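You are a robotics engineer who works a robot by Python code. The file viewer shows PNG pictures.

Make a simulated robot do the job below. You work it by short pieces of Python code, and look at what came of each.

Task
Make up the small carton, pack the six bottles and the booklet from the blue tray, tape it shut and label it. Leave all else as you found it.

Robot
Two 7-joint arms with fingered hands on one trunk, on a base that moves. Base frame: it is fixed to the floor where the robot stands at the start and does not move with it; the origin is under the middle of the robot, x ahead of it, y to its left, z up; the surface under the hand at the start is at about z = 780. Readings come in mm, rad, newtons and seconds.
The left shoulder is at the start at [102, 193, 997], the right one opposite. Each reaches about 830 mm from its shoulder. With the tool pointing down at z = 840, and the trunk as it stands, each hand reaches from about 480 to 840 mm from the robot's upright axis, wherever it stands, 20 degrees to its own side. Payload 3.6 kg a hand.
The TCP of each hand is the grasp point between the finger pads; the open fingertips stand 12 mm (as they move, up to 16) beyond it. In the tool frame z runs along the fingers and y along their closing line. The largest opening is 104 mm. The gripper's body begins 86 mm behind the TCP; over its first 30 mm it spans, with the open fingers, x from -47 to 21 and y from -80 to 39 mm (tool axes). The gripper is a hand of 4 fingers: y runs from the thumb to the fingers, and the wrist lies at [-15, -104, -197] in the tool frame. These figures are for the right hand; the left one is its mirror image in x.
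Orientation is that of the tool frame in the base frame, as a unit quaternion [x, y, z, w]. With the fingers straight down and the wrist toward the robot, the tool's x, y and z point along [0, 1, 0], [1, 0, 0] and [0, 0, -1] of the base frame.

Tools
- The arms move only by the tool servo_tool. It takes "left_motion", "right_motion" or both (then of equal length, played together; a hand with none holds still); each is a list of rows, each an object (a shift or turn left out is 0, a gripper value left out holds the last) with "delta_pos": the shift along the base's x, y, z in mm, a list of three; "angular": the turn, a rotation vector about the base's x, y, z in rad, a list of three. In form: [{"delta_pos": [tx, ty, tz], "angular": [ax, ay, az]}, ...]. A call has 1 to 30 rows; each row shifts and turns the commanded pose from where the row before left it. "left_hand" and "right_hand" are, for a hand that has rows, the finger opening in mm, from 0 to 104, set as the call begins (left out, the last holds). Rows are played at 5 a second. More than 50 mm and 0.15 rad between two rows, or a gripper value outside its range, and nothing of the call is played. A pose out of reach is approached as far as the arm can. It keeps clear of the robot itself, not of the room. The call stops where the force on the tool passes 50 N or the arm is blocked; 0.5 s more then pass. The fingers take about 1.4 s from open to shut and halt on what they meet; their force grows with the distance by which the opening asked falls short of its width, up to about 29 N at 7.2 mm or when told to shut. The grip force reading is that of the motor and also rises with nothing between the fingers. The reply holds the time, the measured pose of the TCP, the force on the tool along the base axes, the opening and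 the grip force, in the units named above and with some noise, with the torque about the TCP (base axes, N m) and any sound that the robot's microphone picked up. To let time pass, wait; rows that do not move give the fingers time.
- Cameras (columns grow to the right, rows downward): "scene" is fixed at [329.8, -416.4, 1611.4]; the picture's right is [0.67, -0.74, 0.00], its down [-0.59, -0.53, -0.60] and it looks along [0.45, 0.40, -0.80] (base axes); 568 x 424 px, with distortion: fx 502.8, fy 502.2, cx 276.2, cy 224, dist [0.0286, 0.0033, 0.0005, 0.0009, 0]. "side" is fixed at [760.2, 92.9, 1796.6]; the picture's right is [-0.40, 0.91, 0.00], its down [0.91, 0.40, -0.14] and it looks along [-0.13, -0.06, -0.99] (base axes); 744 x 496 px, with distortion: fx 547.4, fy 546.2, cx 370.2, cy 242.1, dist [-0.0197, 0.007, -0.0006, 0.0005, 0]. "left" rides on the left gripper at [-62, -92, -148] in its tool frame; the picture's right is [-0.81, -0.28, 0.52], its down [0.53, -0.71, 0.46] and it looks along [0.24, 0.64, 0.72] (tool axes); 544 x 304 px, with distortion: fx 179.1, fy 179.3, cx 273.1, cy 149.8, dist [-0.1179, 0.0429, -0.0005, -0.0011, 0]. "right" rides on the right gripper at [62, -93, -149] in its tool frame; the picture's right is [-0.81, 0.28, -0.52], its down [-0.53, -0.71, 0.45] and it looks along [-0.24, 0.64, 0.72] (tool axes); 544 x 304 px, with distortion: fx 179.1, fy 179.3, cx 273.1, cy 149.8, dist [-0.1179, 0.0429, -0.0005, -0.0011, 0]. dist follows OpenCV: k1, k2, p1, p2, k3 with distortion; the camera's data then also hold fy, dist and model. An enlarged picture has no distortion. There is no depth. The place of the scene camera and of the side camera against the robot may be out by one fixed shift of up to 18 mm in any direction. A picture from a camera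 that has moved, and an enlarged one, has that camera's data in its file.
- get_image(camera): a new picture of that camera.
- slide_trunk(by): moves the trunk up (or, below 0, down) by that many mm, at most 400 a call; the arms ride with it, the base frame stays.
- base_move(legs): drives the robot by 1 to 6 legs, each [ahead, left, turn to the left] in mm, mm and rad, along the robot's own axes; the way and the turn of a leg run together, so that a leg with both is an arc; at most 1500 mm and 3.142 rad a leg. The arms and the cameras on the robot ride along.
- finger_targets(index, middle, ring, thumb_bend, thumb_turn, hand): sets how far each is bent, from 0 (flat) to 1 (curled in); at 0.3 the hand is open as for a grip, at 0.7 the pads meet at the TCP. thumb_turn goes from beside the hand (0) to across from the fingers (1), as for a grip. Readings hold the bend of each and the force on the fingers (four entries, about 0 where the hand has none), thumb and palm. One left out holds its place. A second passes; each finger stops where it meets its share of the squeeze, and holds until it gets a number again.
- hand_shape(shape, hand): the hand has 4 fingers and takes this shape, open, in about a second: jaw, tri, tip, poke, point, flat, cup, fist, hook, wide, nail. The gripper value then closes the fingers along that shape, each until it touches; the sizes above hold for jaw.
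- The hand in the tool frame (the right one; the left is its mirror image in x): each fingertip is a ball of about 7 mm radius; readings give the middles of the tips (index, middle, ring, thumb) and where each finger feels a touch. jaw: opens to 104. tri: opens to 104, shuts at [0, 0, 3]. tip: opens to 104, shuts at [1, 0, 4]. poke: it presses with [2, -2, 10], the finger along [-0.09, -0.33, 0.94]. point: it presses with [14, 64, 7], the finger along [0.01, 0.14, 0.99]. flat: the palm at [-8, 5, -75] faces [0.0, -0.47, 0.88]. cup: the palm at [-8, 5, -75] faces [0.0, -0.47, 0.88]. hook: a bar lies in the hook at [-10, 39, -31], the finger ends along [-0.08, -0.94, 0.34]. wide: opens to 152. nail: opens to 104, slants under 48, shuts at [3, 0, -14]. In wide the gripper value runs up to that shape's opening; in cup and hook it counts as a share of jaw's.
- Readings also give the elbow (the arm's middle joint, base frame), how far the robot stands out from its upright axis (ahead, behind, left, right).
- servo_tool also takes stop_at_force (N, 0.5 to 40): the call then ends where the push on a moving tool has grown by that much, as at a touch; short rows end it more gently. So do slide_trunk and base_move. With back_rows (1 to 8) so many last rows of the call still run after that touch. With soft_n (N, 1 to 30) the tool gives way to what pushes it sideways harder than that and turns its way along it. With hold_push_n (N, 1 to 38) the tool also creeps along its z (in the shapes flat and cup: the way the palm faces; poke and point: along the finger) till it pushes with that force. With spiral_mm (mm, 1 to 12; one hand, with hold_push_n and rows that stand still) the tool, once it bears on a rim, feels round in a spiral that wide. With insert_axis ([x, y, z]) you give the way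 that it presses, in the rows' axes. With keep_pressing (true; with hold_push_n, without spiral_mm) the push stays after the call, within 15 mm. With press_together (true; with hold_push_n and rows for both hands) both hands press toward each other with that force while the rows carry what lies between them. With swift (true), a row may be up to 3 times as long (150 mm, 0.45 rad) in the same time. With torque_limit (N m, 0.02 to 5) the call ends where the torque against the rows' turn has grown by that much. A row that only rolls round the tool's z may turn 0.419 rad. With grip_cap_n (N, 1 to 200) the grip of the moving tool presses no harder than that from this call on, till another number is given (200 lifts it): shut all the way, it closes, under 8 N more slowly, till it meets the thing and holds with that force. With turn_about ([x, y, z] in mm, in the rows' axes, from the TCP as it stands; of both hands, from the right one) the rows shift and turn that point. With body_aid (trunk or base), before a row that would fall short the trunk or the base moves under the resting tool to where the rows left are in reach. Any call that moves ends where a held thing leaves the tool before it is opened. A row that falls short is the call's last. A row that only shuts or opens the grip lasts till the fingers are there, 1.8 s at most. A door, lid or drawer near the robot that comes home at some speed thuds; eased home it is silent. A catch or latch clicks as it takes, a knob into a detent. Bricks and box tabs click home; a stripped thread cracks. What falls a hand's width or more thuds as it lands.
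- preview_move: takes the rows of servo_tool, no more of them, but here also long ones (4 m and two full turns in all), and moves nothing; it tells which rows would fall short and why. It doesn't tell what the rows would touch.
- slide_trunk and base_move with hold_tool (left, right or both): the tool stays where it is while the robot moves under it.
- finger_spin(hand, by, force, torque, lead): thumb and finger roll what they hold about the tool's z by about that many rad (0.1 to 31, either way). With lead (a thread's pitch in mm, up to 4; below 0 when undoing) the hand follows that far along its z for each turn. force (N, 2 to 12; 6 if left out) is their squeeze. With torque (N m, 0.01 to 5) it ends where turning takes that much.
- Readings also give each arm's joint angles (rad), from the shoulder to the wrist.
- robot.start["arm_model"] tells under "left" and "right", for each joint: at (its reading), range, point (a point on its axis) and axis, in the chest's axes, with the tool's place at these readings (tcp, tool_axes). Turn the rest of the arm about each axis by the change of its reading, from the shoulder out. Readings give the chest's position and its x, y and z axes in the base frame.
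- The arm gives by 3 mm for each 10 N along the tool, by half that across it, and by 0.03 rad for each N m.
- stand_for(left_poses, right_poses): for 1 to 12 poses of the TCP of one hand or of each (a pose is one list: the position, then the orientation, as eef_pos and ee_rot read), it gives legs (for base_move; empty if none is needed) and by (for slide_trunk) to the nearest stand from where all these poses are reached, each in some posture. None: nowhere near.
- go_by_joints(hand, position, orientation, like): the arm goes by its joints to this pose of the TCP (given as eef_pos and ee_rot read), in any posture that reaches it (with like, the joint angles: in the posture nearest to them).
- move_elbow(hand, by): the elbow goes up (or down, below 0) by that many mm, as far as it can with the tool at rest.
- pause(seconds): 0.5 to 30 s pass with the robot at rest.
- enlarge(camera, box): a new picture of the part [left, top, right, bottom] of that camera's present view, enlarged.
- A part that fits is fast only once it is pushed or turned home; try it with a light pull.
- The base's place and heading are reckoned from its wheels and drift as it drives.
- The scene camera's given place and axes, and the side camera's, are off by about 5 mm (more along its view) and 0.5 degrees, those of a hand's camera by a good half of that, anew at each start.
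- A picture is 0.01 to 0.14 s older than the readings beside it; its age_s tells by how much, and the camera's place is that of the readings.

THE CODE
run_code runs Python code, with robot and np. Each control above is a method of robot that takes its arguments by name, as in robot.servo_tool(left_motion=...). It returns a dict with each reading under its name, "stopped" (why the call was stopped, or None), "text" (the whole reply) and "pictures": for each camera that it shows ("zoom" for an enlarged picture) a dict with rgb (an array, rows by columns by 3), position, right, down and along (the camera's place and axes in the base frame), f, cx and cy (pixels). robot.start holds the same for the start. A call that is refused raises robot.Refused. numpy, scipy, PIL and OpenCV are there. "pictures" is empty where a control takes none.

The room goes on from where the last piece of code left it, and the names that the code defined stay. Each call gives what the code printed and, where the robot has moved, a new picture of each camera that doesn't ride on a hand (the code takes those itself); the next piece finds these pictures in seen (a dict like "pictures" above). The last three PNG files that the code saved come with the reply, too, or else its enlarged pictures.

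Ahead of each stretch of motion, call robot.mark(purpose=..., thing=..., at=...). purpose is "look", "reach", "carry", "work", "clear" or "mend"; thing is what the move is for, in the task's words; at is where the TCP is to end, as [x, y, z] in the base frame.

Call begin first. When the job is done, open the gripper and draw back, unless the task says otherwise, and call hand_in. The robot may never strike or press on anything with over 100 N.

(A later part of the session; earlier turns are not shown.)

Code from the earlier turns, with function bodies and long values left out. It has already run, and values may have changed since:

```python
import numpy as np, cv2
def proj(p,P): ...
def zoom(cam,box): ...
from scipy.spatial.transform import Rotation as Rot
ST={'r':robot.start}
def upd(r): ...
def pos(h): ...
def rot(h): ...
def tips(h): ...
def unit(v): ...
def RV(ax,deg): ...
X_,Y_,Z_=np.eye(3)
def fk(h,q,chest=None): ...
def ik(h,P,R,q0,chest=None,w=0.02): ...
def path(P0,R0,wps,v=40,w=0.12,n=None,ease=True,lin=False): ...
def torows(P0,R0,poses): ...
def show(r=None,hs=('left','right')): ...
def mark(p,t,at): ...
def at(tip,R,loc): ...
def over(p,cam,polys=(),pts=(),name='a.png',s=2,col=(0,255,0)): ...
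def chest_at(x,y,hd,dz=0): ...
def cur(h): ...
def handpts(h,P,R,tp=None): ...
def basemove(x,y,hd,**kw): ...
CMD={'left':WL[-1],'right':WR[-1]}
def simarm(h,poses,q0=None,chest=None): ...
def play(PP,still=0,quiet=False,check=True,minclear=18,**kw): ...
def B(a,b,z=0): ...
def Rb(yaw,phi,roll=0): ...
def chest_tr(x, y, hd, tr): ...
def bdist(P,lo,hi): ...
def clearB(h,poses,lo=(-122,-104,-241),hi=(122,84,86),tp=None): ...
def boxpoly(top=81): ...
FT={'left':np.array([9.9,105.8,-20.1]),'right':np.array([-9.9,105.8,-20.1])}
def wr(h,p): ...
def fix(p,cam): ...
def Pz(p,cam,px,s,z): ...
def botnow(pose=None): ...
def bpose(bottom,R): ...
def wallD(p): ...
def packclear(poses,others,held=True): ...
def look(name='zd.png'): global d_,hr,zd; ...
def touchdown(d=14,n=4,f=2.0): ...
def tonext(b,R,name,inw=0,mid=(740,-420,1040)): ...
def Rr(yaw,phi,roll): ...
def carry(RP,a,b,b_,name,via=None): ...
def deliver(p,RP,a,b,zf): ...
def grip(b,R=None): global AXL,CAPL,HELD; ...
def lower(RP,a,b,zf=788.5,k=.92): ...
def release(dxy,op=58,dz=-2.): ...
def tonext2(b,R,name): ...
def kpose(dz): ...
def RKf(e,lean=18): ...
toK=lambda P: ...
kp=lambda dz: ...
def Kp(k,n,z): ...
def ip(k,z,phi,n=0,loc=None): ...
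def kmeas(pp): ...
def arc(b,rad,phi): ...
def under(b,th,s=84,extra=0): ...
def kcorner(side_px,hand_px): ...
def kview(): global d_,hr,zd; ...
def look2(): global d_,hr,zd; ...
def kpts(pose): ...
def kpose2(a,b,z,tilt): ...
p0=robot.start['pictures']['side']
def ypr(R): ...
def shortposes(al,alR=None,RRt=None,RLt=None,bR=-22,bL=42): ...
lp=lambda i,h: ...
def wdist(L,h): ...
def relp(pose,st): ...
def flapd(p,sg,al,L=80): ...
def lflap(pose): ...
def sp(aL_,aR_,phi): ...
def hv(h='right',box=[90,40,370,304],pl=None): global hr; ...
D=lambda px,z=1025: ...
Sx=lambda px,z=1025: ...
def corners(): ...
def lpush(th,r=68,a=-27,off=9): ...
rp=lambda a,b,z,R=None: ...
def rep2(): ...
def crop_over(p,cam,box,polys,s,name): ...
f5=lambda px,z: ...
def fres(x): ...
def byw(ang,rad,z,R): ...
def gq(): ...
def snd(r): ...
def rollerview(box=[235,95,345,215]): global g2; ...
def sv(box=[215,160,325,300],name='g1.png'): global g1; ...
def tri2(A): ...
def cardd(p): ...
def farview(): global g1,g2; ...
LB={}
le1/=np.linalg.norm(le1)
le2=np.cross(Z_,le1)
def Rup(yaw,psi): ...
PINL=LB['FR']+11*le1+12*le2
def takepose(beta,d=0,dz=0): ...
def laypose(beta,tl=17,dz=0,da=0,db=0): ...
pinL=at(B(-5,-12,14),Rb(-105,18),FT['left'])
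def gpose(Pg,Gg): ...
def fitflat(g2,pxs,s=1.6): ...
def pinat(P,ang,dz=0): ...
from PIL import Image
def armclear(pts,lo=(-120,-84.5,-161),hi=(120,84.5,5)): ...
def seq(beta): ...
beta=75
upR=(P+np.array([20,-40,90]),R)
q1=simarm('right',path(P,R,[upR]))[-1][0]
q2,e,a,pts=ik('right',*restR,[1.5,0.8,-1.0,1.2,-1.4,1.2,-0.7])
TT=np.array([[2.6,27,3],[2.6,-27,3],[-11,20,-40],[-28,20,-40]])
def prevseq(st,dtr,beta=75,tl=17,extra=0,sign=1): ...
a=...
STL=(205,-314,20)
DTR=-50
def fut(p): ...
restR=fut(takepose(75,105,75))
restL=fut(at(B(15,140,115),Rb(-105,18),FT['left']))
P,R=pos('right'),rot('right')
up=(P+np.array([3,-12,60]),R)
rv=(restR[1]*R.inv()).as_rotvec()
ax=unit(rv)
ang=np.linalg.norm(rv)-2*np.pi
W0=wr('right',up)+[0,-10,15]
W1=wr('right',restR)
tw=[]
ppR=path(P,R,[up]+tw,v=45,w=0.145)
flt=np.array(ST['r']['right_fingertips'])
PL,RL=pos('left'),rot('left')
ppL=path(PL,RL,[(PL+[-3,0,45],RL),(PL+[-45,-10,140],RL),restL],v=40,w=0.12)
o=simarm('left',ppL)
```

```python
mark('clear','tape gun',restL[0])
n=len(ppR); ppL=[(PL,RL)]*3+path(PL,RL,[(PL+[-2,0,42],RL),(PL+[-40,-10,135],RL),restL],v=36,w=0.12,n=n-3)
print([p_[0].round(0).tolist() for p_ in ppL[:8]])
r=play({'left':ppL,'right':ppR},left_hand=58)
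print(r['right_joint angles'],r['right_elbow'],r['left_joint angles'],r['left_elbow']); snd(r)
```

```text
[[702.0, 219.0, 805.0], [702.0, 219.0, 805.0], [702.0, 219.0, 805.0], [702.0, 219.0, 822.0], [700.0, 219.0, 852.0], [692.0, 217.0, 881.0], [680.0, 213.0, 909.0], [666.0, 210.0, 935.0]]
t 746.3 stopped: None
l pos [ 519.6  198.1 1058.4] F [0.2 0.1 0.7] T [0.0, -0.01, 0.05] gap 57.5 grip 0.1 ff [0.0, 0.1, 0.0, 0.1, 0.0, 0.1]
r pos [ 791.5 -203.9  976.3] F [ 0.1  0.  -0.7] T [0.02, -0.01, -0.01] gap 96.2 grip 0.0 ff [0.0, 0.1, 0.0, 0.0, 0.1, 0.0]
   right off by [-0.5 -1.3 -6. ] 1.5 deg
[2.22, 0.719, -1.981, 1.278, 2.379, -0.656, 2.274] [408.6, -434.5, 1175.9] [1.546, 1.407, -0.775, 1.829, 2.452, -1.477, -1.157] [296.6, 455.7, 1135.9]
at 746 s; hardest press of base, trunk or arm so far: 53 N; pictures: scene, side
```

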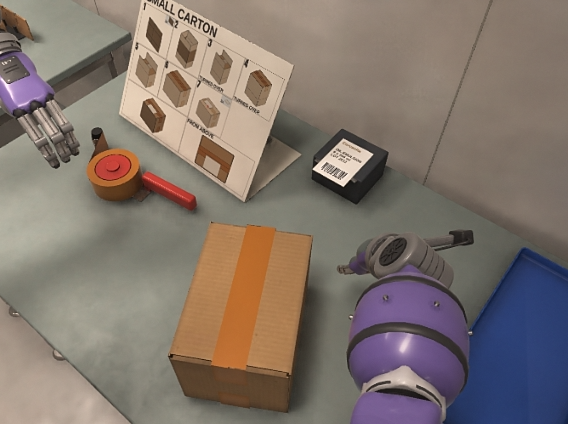

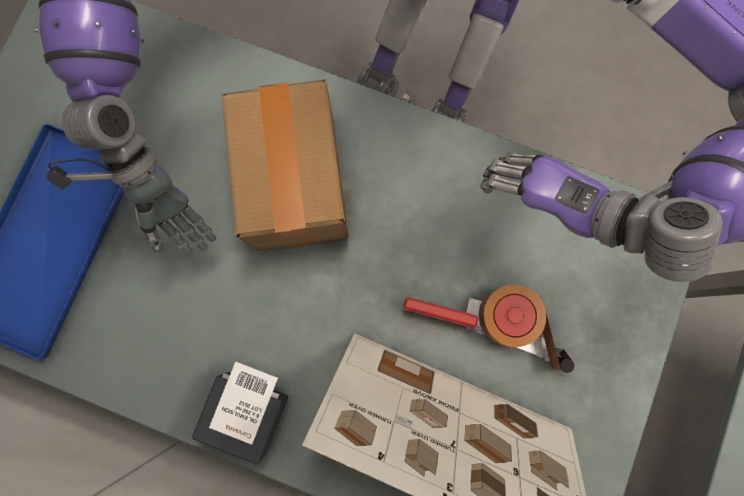

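```python
a=seen['side']['rgb'].astype(float); b=p0['rgb'].astype(float)
im=np.concatenate([b[240:400,380:620],a[240:400,380:620]],0); Image.fromarray(im.astype(np.uint8)).resize((960,1280),Image.LANCZOS).save('g.png')
P,R=pos('right'),rot('right')
for st in((205,-314,20),(210,-314,22),(200,-314,18),(212,-308,20)):
    STL=st
    S=list(seq(75))[1:]+[laypose(75,25,dz=10)]
    poses=[fut(p_) for p_ in S]
    print(st,robot.preview_move(right_motion=torows(P,R,poses))['text'][:300].split('\n')[0])
STL=(205,-314,20)
print(ST['r']['chest position'],ST['r']['trunk travel left (down, up)'])
```

```text
(205, -314, 20) every row is in reach
(210, -314, 22) every row is in reach
(200, -314, 18) every row is in reach
(212, -308, 20) every row is in reach
[167.8, -35.9, 1163.1] [-387.0, 149.0]
at 746 s; hardest press of base, trunk or arm so far: 53 N; pictures: scene, side, g.png
```

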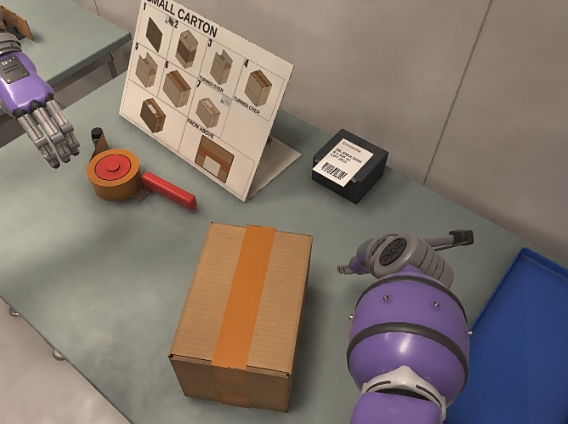

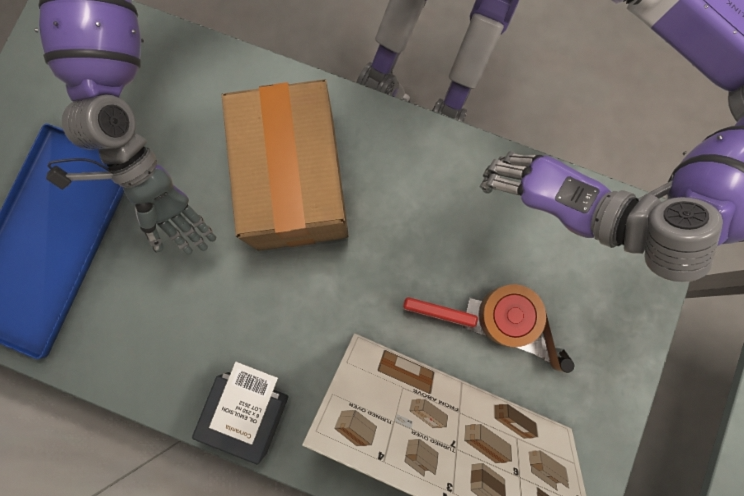

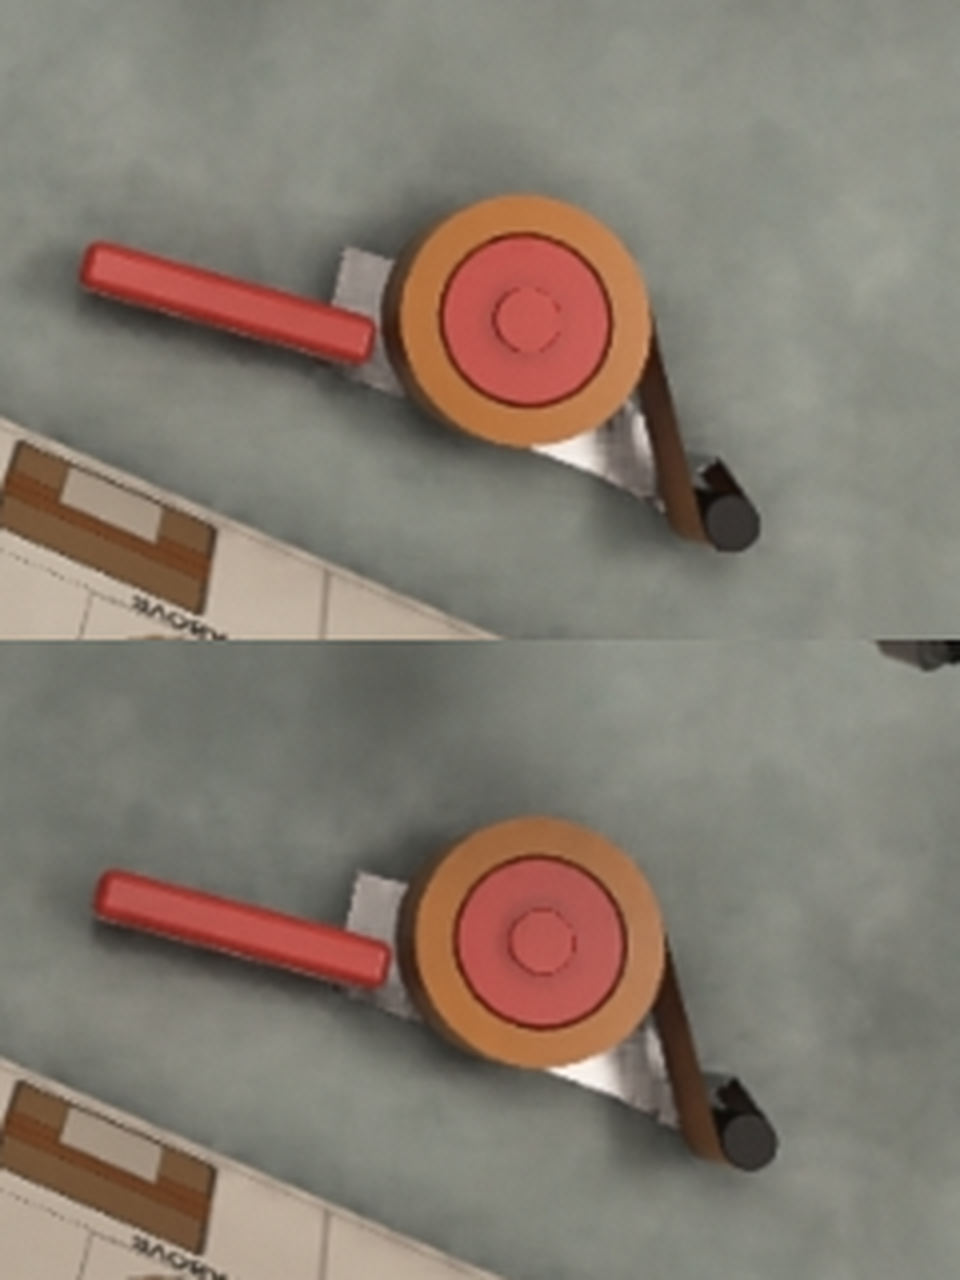

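```python
mark('reach','label',takepose(75,105,75)[0])
upd(robot.hand_shape(shape='tip',hand='right')); upd(robot.hand_shape(shape='flat',hand='left'))
r=upd(robot.slide_trunk(by=-50)); show(r); print(r['chest position'],r['right_fingertips'])
LBP=np.array([LB[k] for k in('FR','FL','BL','BR','FR')]); LIP=np.array([LB['lipR'],LB['lipL']])
h0=robot.get_image(camera='right')['pictures']['right']; over(h0,'right',[LBP,LIP]+list(boxpoly(5)[:1]),[PINL],'h0.png',2)
pre_t=[tips('right').copy(),tips('left').copy()]; pre_s=zoom('side',[100,170,260,290]); over(pre_s,'side',[],list(tips('right')),'s0.png',1.5)
```

```text
t 749.5 stopped: None
l pos [ 517.4  197.7 1008.7] F [-0.8 -0.2 -1.4] T [0.03, 0.01, 0.0] gap 0.0 grip 0.0 ff [0.1, 0.0, 0.0, 0.0, 0.0, 0.0]
r pos [ 791.  -205.   925.6] F [ 0.3 -1.   0. ] T [0.01, 0.03, 0.02] gap 94.2 grip 0.1 ff [0.0, 0.0, 0.0, 0.0, 0.0, 0.0]
[175.8, -36.2, 1114.2] [[-0.3, 53.8, 4.1], [-9.2, -4.9, -47.4], [-25.0, -6.9, -54.5], [0.3, -59.6, 1.0]]
at 750 s; hardest press of base, trunk or arm so far: 53 N; pictures: scene, side, h0.png, s0.png
```

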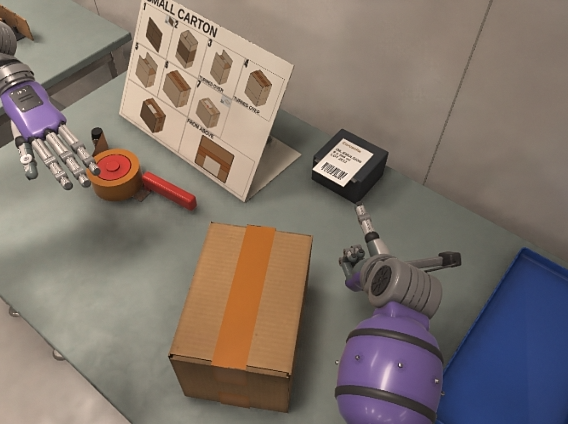

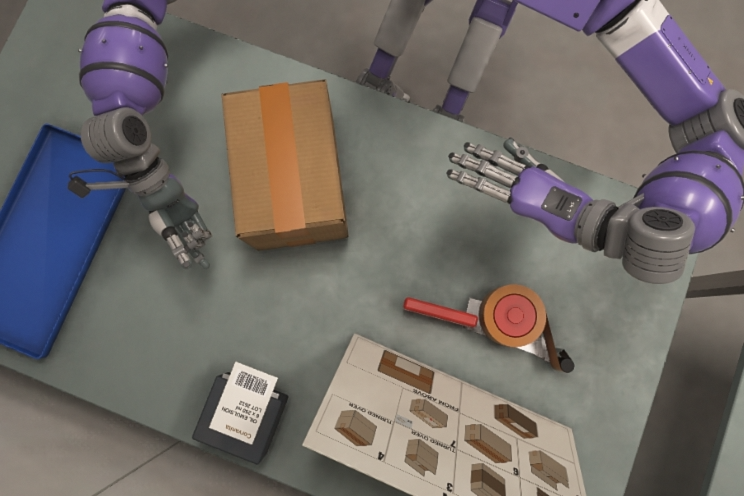

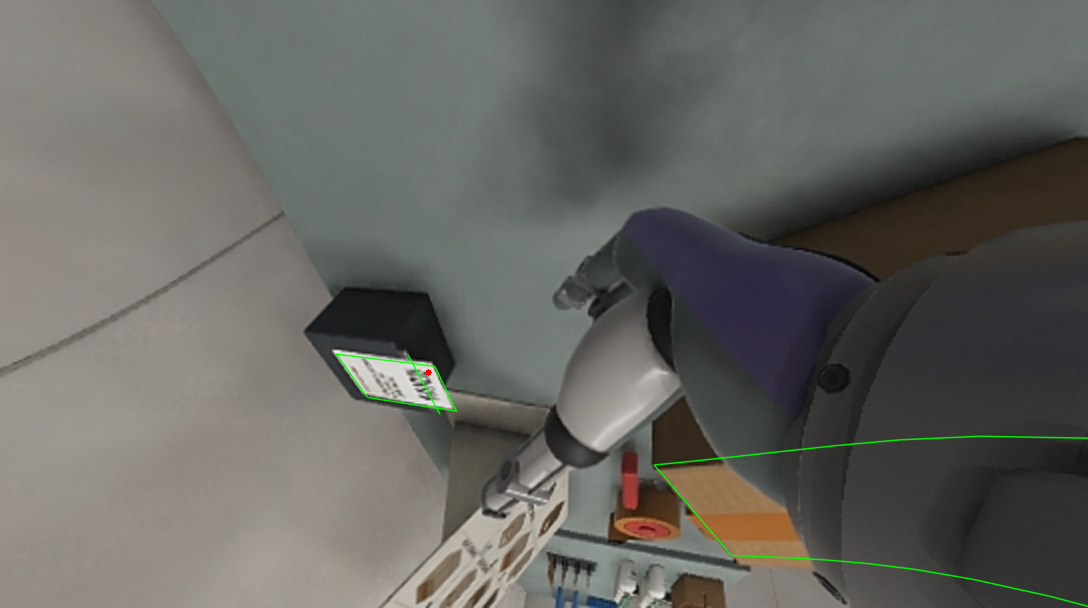

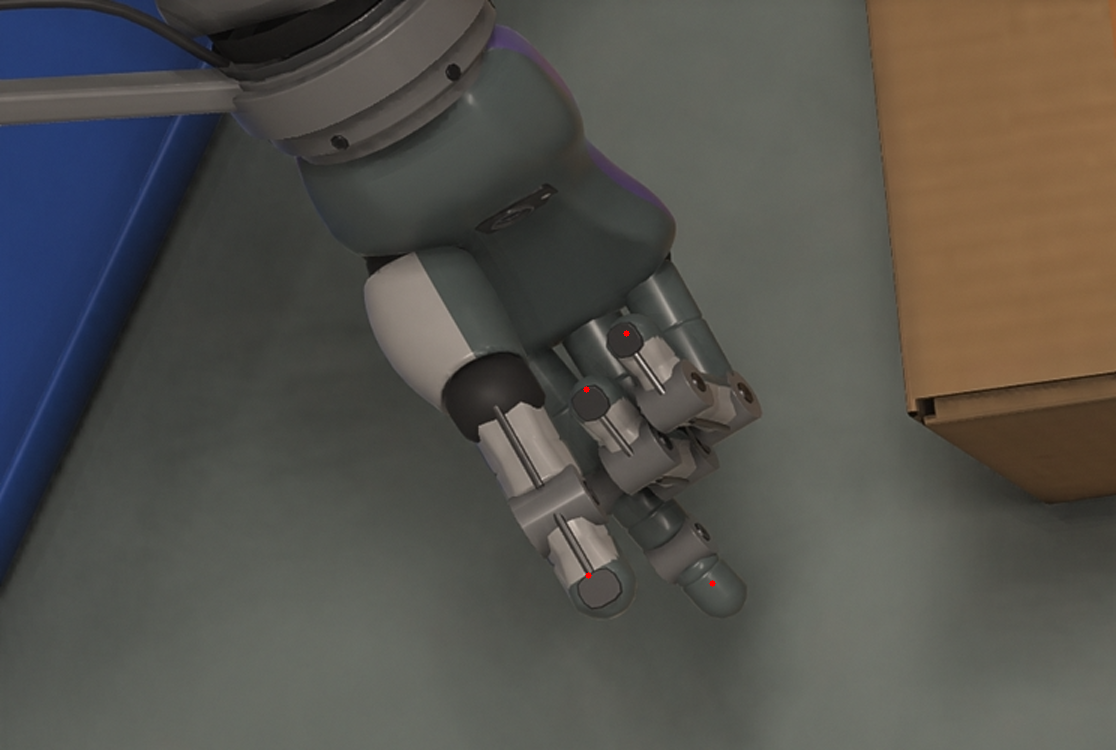

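```python
r=basemove(*STL); print(r['text'][:400]); print(r['chest position'])
h1=robot.get_image(camera='right')['pictures']['right']; over(h1,'right',[LBP,LIP]+list(boxpoly(5)[:1]),[PINL],'h1.png',2)
c=proj(fix(seen['side'] if False else robot.get_image(camera='side')['pictures']['side'],'side'),tips('right')).mean(0); print(c)
s1=zoom('side',[c[0]-60,c[1]-40,c[0]+60,c[1]+40]); over(s1,'side',[],list(tips('right')),'s1.png',1.5)
c=proj(fix(robot.get_image(camera='side')['pictures']['side'],'side'),tips('left')).mean(0)
s2=zoom('side',[c[0]-60,c[1]-40,c[0]+60,c[1]+40]); over(s2,'side',[],list(tips('left')),'s2.png',1.5)
```

```text
t 755.9 stopped: None
l pos [ 476.8   64.  1008.2] F [ 0.8  0.3 -0.1] T [0.0, -0.01, 0.02] gap 0.0 grip 0.1 ff [0.0, 0.0, 0.0, 0.0, 0.0, 0.0]
r pos [ 897.7 -178.3  926. ] F [-0.7 -0.1  0. ] T [-0.05, 0.01, 0.02] gap 94.2 grip 0.1 ff [0.0, 0.0, 0.2, 0.0, 0.0, 0.0]
base [208.1, -318.5, 0.372] [188.4, 197.0, 1026.4] [644.7, -559.2, 1023.8]
t: 755.9
left_eef_pos: [476.8, 64.0, 1008.2]
left_ee_rot: [0.976, 0.154, 0.023, 0.154]
left_contact_force: [0.8, 0.3, -0.1]
left_wrist_torque: [0.0, -0.01, 0.02]
left_finger_gap: 0.0
left_grasp_force: 0.1
left_shape: flat
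left_bend: [0.0, 0.0, 0.0, 0.7, 0.0]
left_finger forces: [0.0, 0.0, 0.0, 0.0, 0.0, 0.0]
left_fingertips: [[-12.3, 96.5, -24.9], [10.9, 106.2, -19.6], [33.1, 97.7, -23.7], [-41.4,
[268.9, -296.6, 1115.5]
[168.9 317.7]
at 758 s; hardest press of base, trunk or arm so far: 53 N; pictures: scene, side, h1.png, s1.png, s2.png
```

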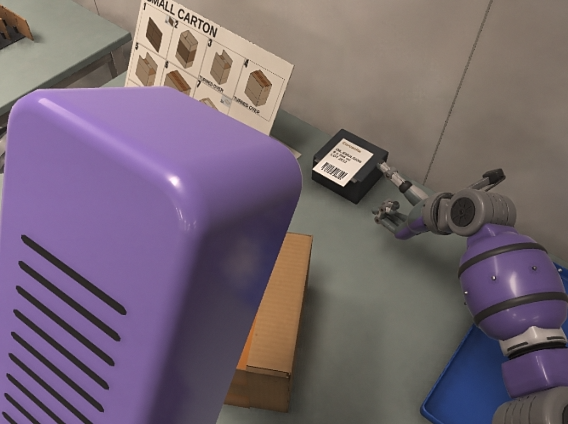

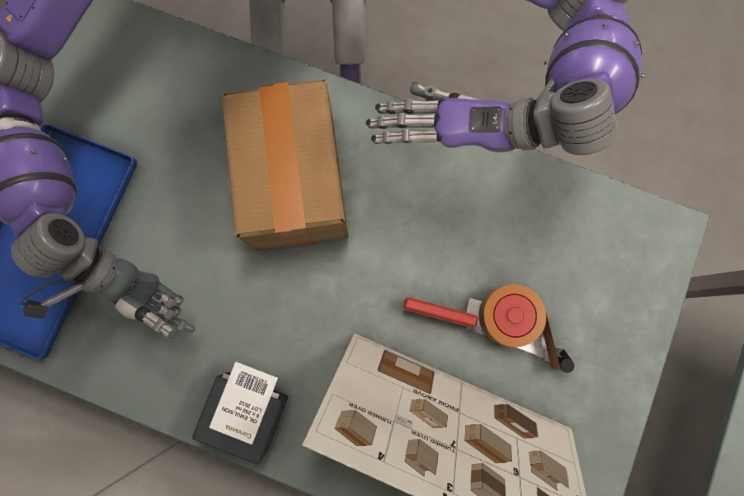

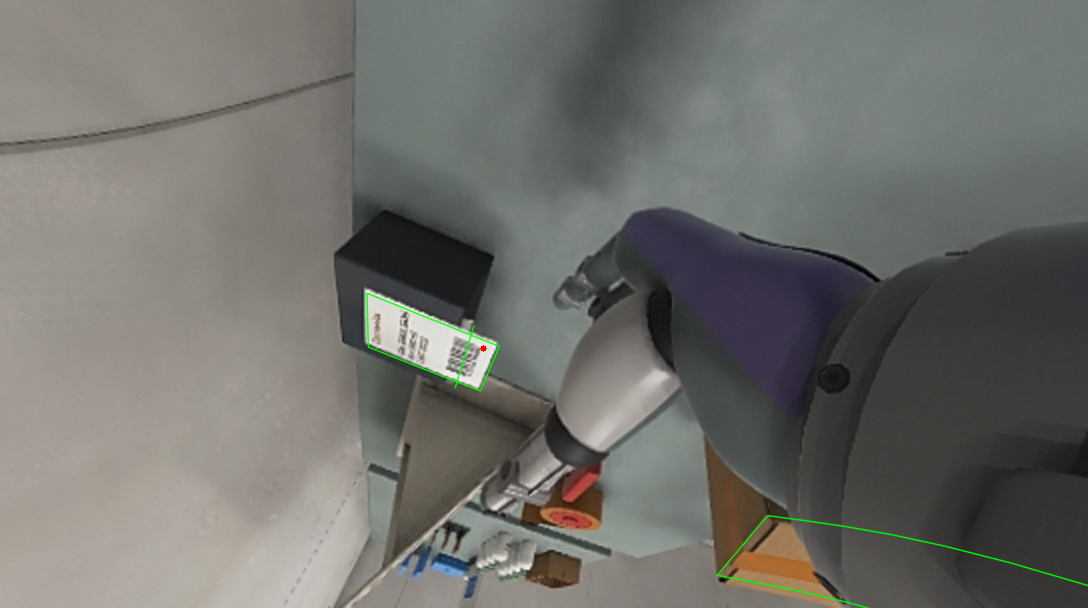

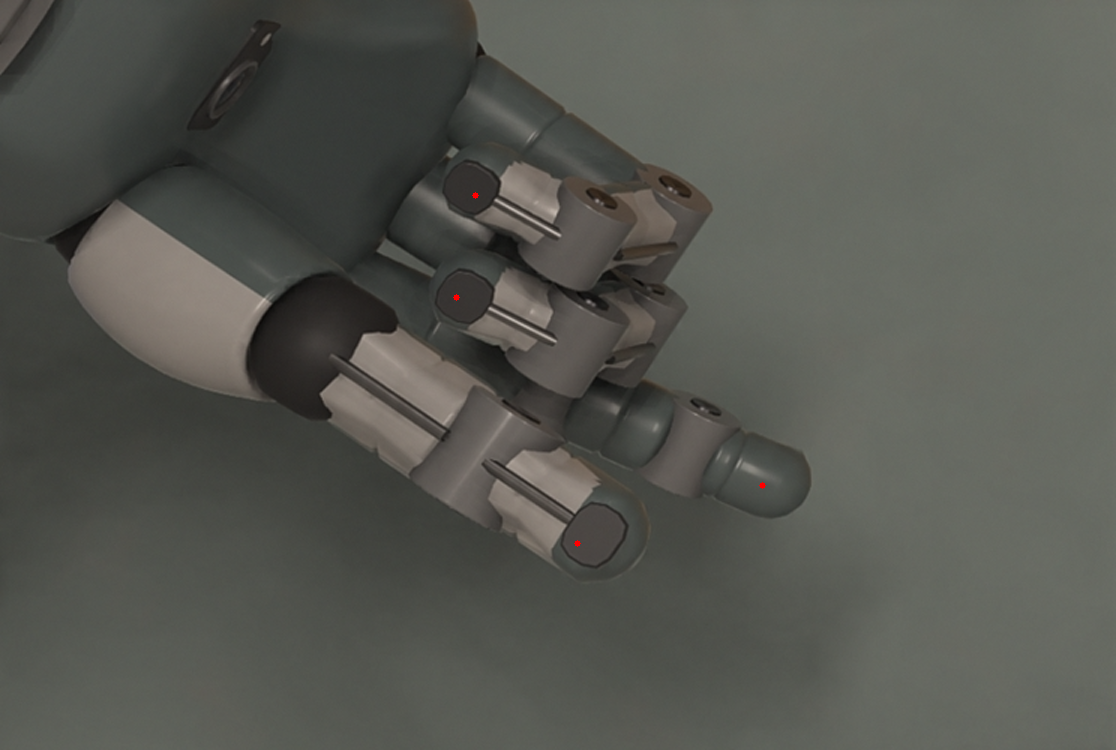

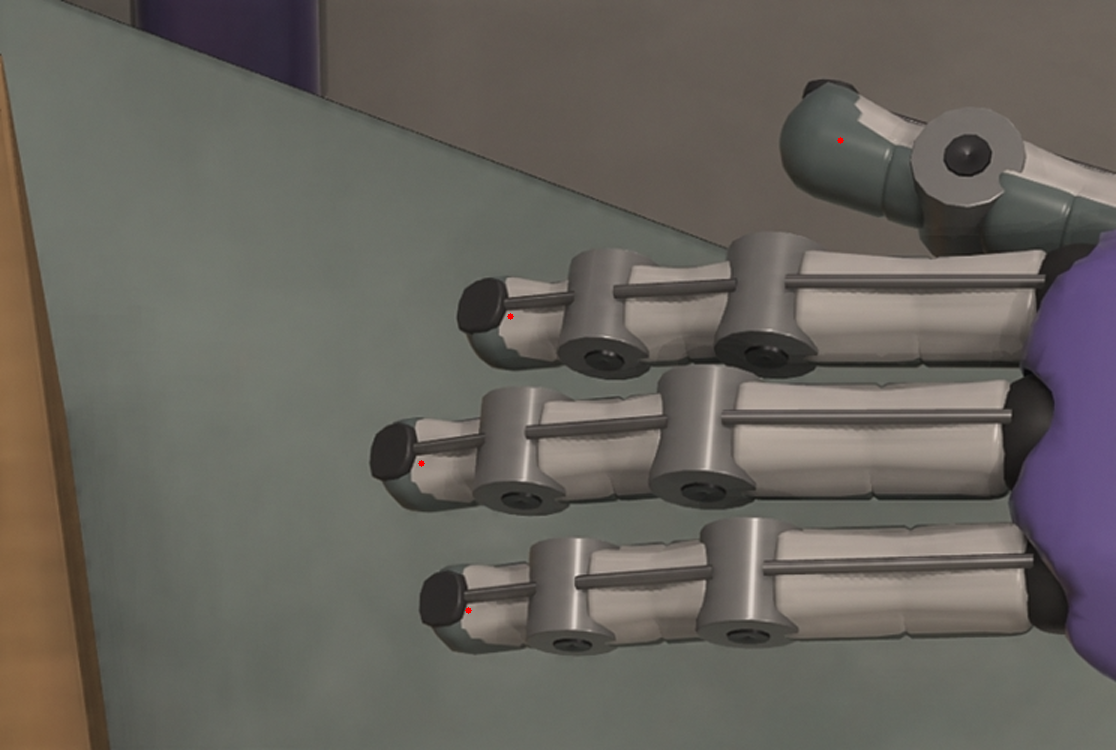

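```python
hz=zoom('right',[160,125,270,205]); over(hz,'right',[LBP,LIP],[PINL],'hz.png',2)
sz=zoom('side',[205,350,305,440]); over(sz,'side',[LBP,LIP],[PINL],'sz.png',1.5)
print(hz['rgb'].shape,sz['rgb'].shape)
def quad(p,thr=None):
    g=p['rgb'].astype(float).mean(2); m=(g>(thr or 150)).astype(np.uint8)
    n_,lab,st_,_=cv2.connectedComponentsWithStats(m); k=1+np.argmax(st_[1:,4]); mm=(lab==k).astype(np.uint8)
    c=max(cv2.findContours(mm,cv2.RETR_EXTERNAL,cv2.CHAIN_APPROX_NONE)[0],key=len); hull=cv2.convexHull(c)
    return cv2.approxPolyDP(hull,8,True)[:,0]
print(quad(hz,200),quad(sz,170))
print(proj(fix(hz,'right'),LBP[:4]).round(1),proj(fix(sz,'side'),LBP[:4]).round(1))
```

```text
(307, 544, 3) (500, 744, 3)
[[369 257]
 [279 223]
 [222 156]
 [226 115]
 [239 108]
 [405 174]] [[265  66]
 [497 155]
 [502 246]
 [363 499]
 [293 499]
 [119 430]]
[[407.7 178.8]
 [371.8 261.5]
 [159.3 182.2]
 [157.2  80.9]] [[265.9  63.7]
 [499.7 153.7]
 [355.6 522.5]
 [119.5 430.3]]
at 761 s; hardest press of base, trunk or arm so far: 53 N; pictures: hz.png, sz.png
```

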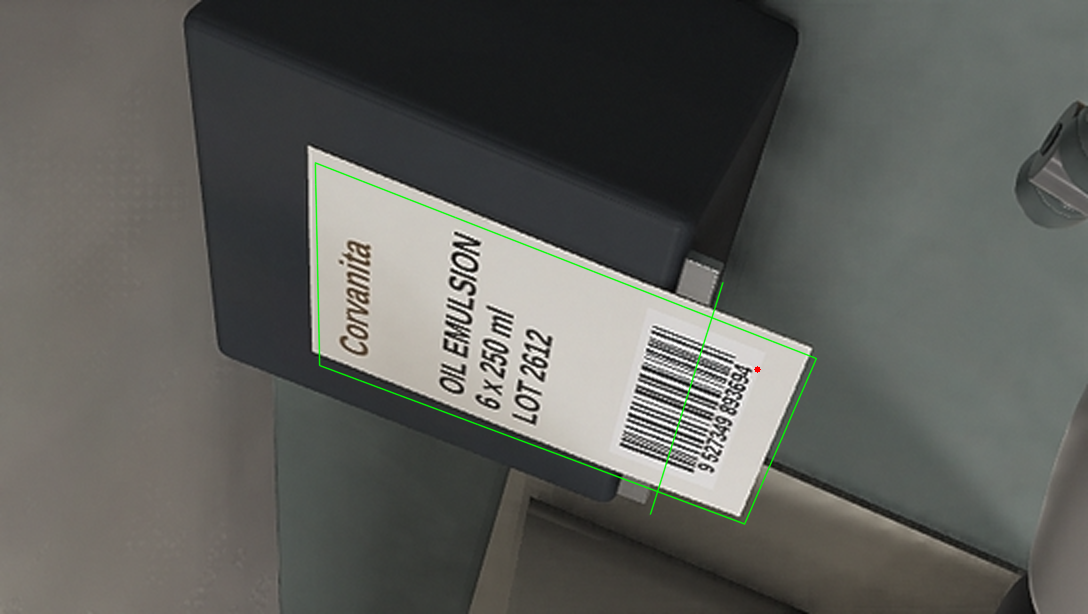

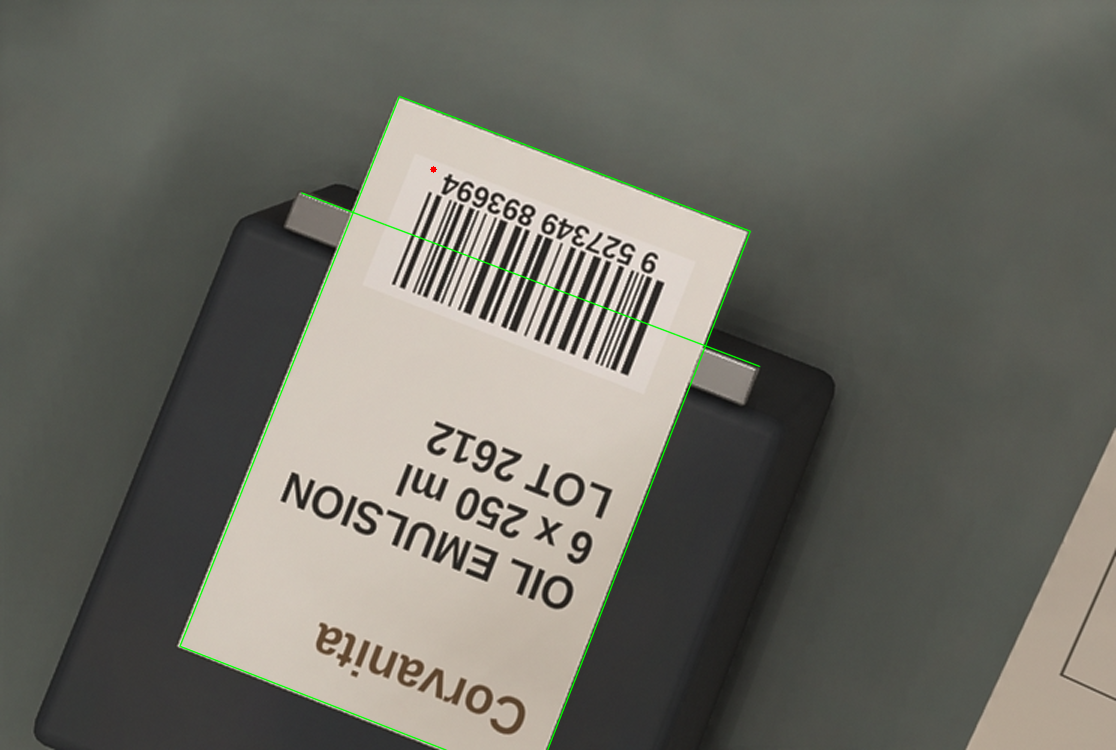

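```python
HP={'FR':(811,347),'FL':(741,516),'BL':(312,351),'BR':(308,145)}
SP={'FR':(398,97),'FL':(749,232),'BR':(179,646)}
for k in SP: print(k,[np.round(x,1) for x in tri2([(hz,'right',2,HP[k]),(sz,'side',1.5,SP[k])])],LB[k])
for k in HP: print(k,Pz(hz,'right',HP[k],2,855.3).round(1),Pz(hz,'right',HP[k],2,852).round(1))
tp=tips('right')
f1=zoom('right',[255,115,325,175]); over(f1,'right',[],[tp[0]],'f1.png',1.5)
f2=zoom('right',[215,215,295,275]); over(f2,'right',[],[tp[3]],'f2.png',1.5)
print(tp.round(1), ST['r']['right_fingertips'])
```

```text
FR [array([917.4, -92.5, 853.3]), array([0.6, 0.6])] [916.1 -92.1 855.4]
FL [array([912.6, -16.4, 853.6]), array([0.5, 0.5])] [911.5 -16.3 855.2]
BR [array([1031.4,  -85.9,  853.9]), array([1.1, 1.1])] [1029.3  -85.   856.8]
FR [918.2 -94.9 855.3] [917.9 -90.6 852. ]
FL [913.2 -19.2 855.3] [912.8 -13.5 852. ]
BL [1027.6  -11.   855.3] [1029.4   -5.2  852. ]
BR [1031.8  -87.5  855.3] [1033.6  -83.1  852. ]
[[ 896.9 -180.7  872.1]
 [ 880.2 -222.3  936.7]
 [ 863.4 -226.1  939.5]
 [ 899.6 -170.2  985. ]] [[-0.3, 53.8, 4.1], [-9.2, -4.9, -47.4], [-25.0, -6.9, -54.5], [0.3, -59.6, 1.0]]
at 763 s; hardest press of base, trunk or arm so far: 53 N; pictures: f1.png, f2.png
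```

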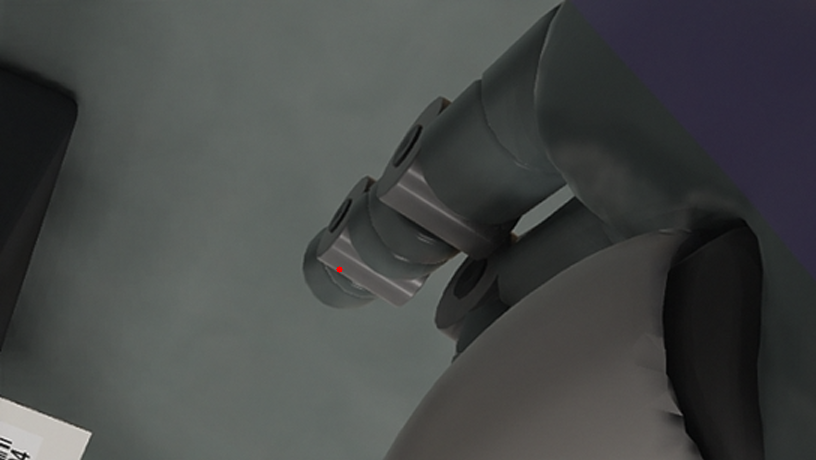

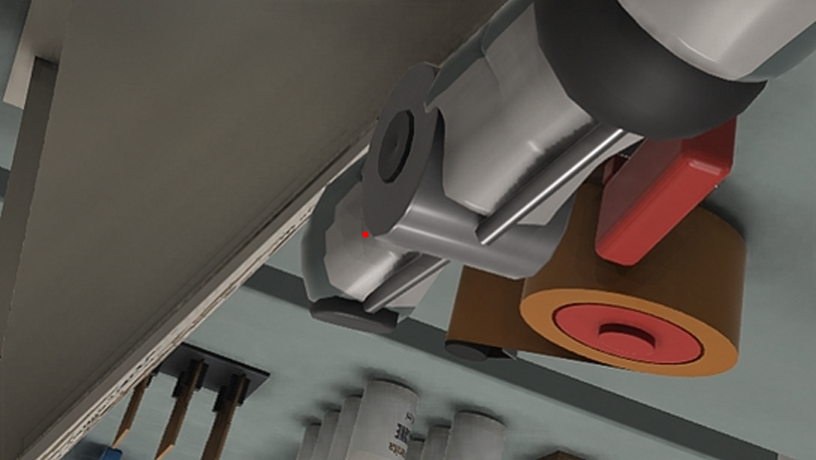

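```python
PINL=np.array([917.5,-93,854.0])+11*le1+12*le2; print(PINL)
tk=takepose(75); CMD.clear()
mark('reach','label',tk[0])
pp=path(*cur('right'),[takepose(75,72,22),takepose(75,42,2),tk],v=18,w=0.08)
print(len(pp),[p_[0].round(0).tolist() for p_ in pp])
r=play({'right':pp},still=1,right_hand=32)
print(r['right_joint angles'],r['right_elbow'],r['right_fingertips'],(pos('right')-tk[0]).round(1),np.degrees((rot('right')*tk[1].inv()).as_rotvec()).round(1))
print(tips('right').round(1))
hz=zoom('right',[140,110,320,240]); over(hz,'right',[],[PINL,tips('right')[0],tips('right')[3]],'hz.png',2)
sz=zoom('side',[185,335,285,405]); over(sz,'side',[],[PINL,tips('right')[0],tips('right')[3]],'sz.png',1.5)
cz=zoom('scene',[305,130,405,215]); over(cz,'scene',[],[PINL,tips('right')[0],tips('right')[3]],'cz.png',1.8)
```

```text
[927.8 -80.4 854. ]
9 [[900.0, -176.0, 917.0], [903.0, -171.0, 901.0], [907.0, -163.0, 887.0], [911.0, -152.0, 873.0], [913.0, -140.0, 862.0], [916.0, -125.0, 855.0], [920.0, -108.0, 854.0], [923.0, -91.0, 853.0], [924.0, -83.0, 853.0]]
t 765.7 stopped: None
r pos [922.6 -83.7 853.7] F [ 0.4  0.  -0.3] T [-0.04, 0.03, -0.01] gap 30.6 grip 0.1 ff [0.1, 0.1, 0.0, 0.0, 0.1, 0.0]
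[1.749, 0.342, -1.103, 0.833, 1.595, -0.937, 2.37] [649.4, -441.0, 1002.1] [[0.6, 22.5, 3.7], [-9.2, -4.9, -47.4], [-25.1, -7.2, -55.4], [-0.4, -24.5, 2.8]] [-1.9 -0.4  0.7] [ 0.2 -0.2  0.5]
[[ 923.3  -83.4  830.9]
 [ 904.7 -127.3  865.4]
 [ 887.6 -131.7  868.8]
 [ 923.4  -77.4  877.5]]
at 766 s; hardest press of base, trunk or arm so far: 53 N; pictures: scene, side, hz.png, sz.png, cz.png
```

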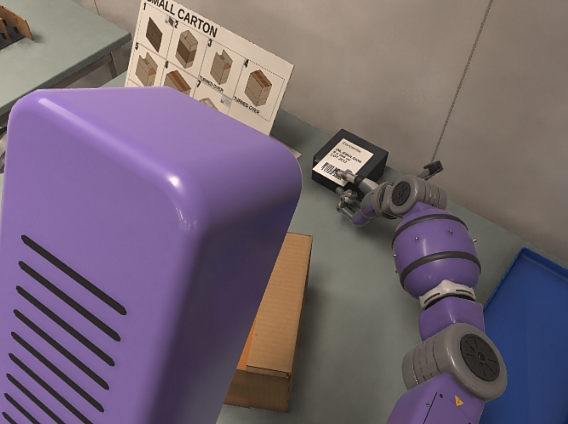

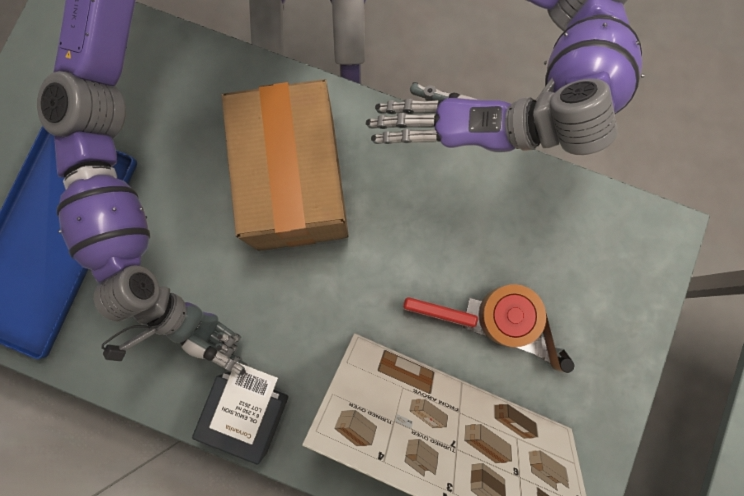

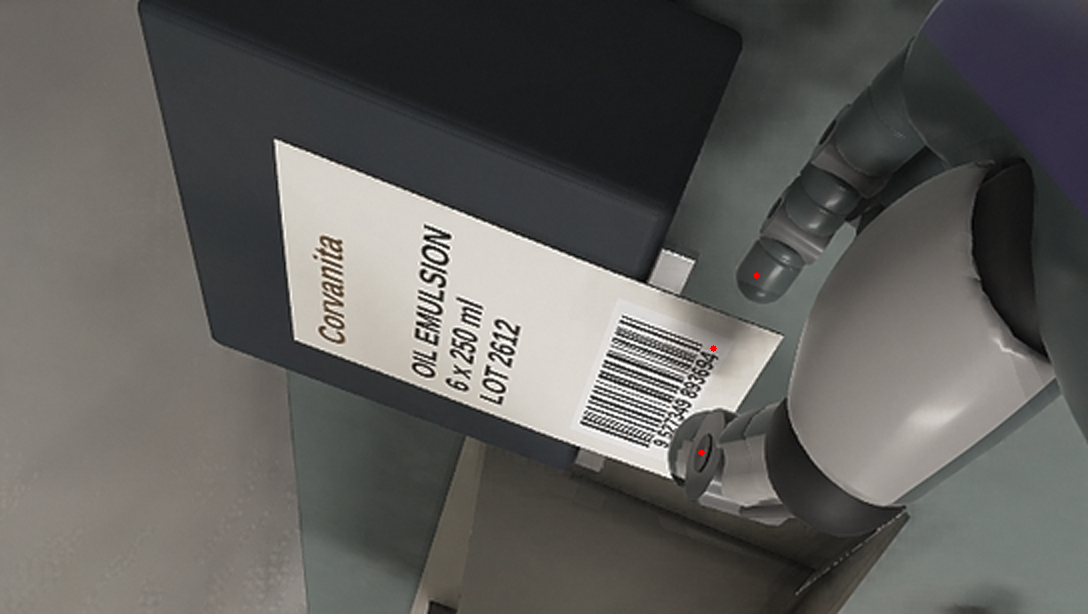

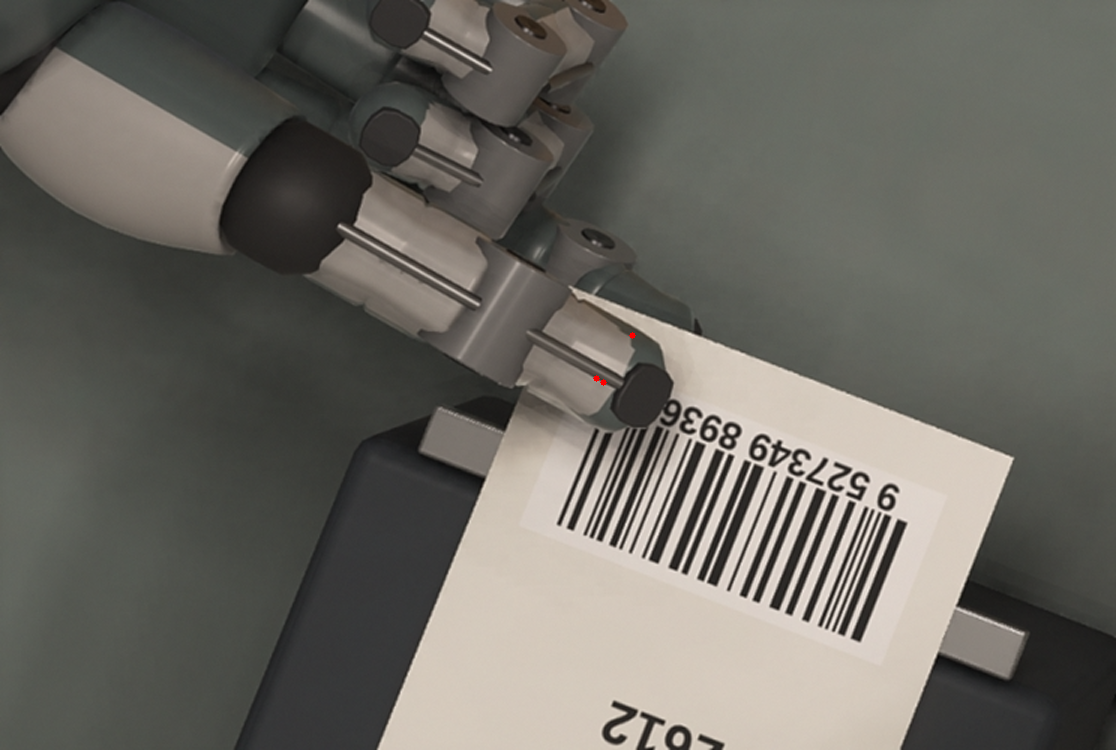

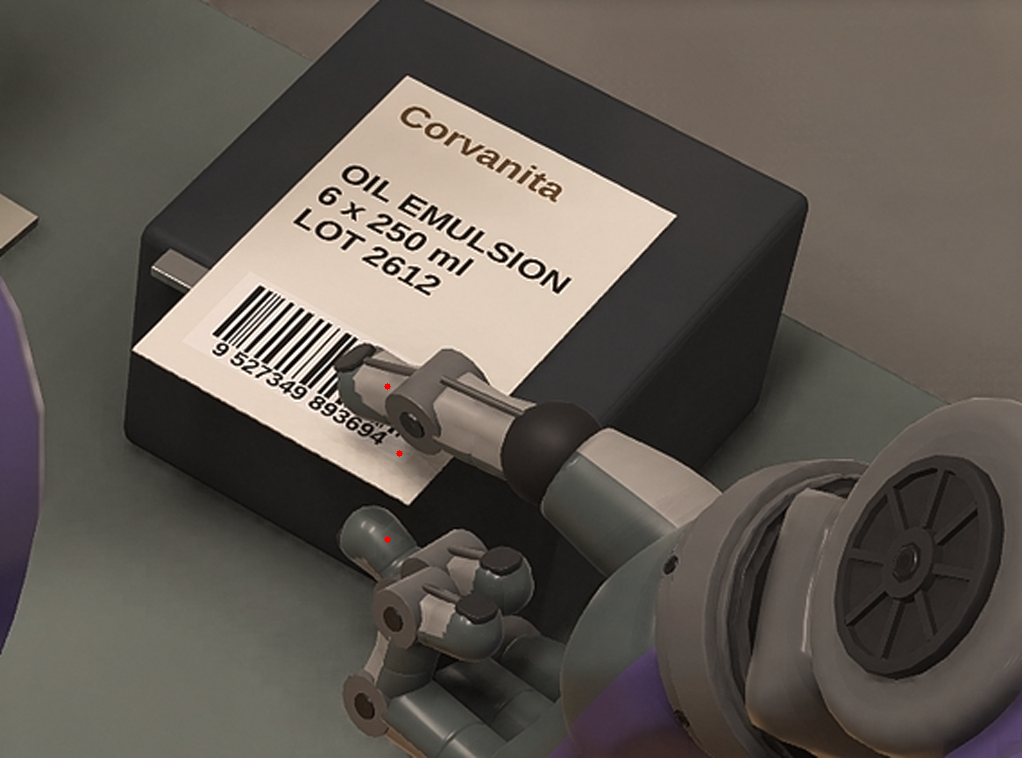

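```python
mark('work','label',pos('right')+[4.5,0,0])
P,R=cur('right'); tgt=(P+np.array([4.6,-0.3,-0.6]),tk[1])
r=play({'right':[tgt]},still=4,right_hand=0,grip_cap_n=10); print(r['right_fingertips'],tips('right').round(1),r['right_bend'])
def lpics():
    global hz,sz,cz
    P=pos('right'); C=P+rot('right').apply(LC) if 'LC' in globals() else P
    hz=zoom('right',[130,100,320,250]); over(hz,'right',[],[tips('right')[0],tips('right')[3]],'hz.png',2)
    c=proj(fix(p0,'side'),C)[0]; sz=zoom('side',[c[0]-90,c[1]-60,c[0]+90,c[1]+60]); over(sz,'side',[],[tips('right')[0],tips('right')[3]],'sz.png',1.5)
    c=proj(fix(seen['scene'],'scene'),C)[0]; cz=zoom('scene',[c[0]-70,c[1]-55,c[0]+70,c[1]+50]); over(cz,'scene',[],[tips('right')[0],tips('right')[3]],'cz.png',1.8)
lpics()
```

```text
t 767.2 stopped: None
r pos [927.6 -83.8 852.2] F [ 0.   0.7 -0.2] T [-0.01, -0.01, 0.03] gap 0.5 grip 6.7 ff [0.1, 0.1, 0.0, 0.1, 0.7, 0.1]
   left_mean force [-0.02, -0.13, -0.1]
   right_mean force [0.14, -0.02, 0.31]
   right_touch [None, None, None, [-0.2, -4.0, 3.6]]
[[0.6, 5.9, 4.6], [-9.2, -4.9, -47.4], [-25.1, -7.2, -55.4], [-0.7, -11.6, 2.8]] [[ 928.9  -80.3  845.7]
 [ 909.2 -127.1  864.3]
 [ 892.1 -131.2  867.8]
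 [ 927.9  -79.2  863.2]] [0.67, 0.93, 0.95, 0.67, 1.0]
at 767 s; hardest press of base, trunk or arm so far: 53 N; pictures: scene, side, hz.png, sz.png, cz.png
```

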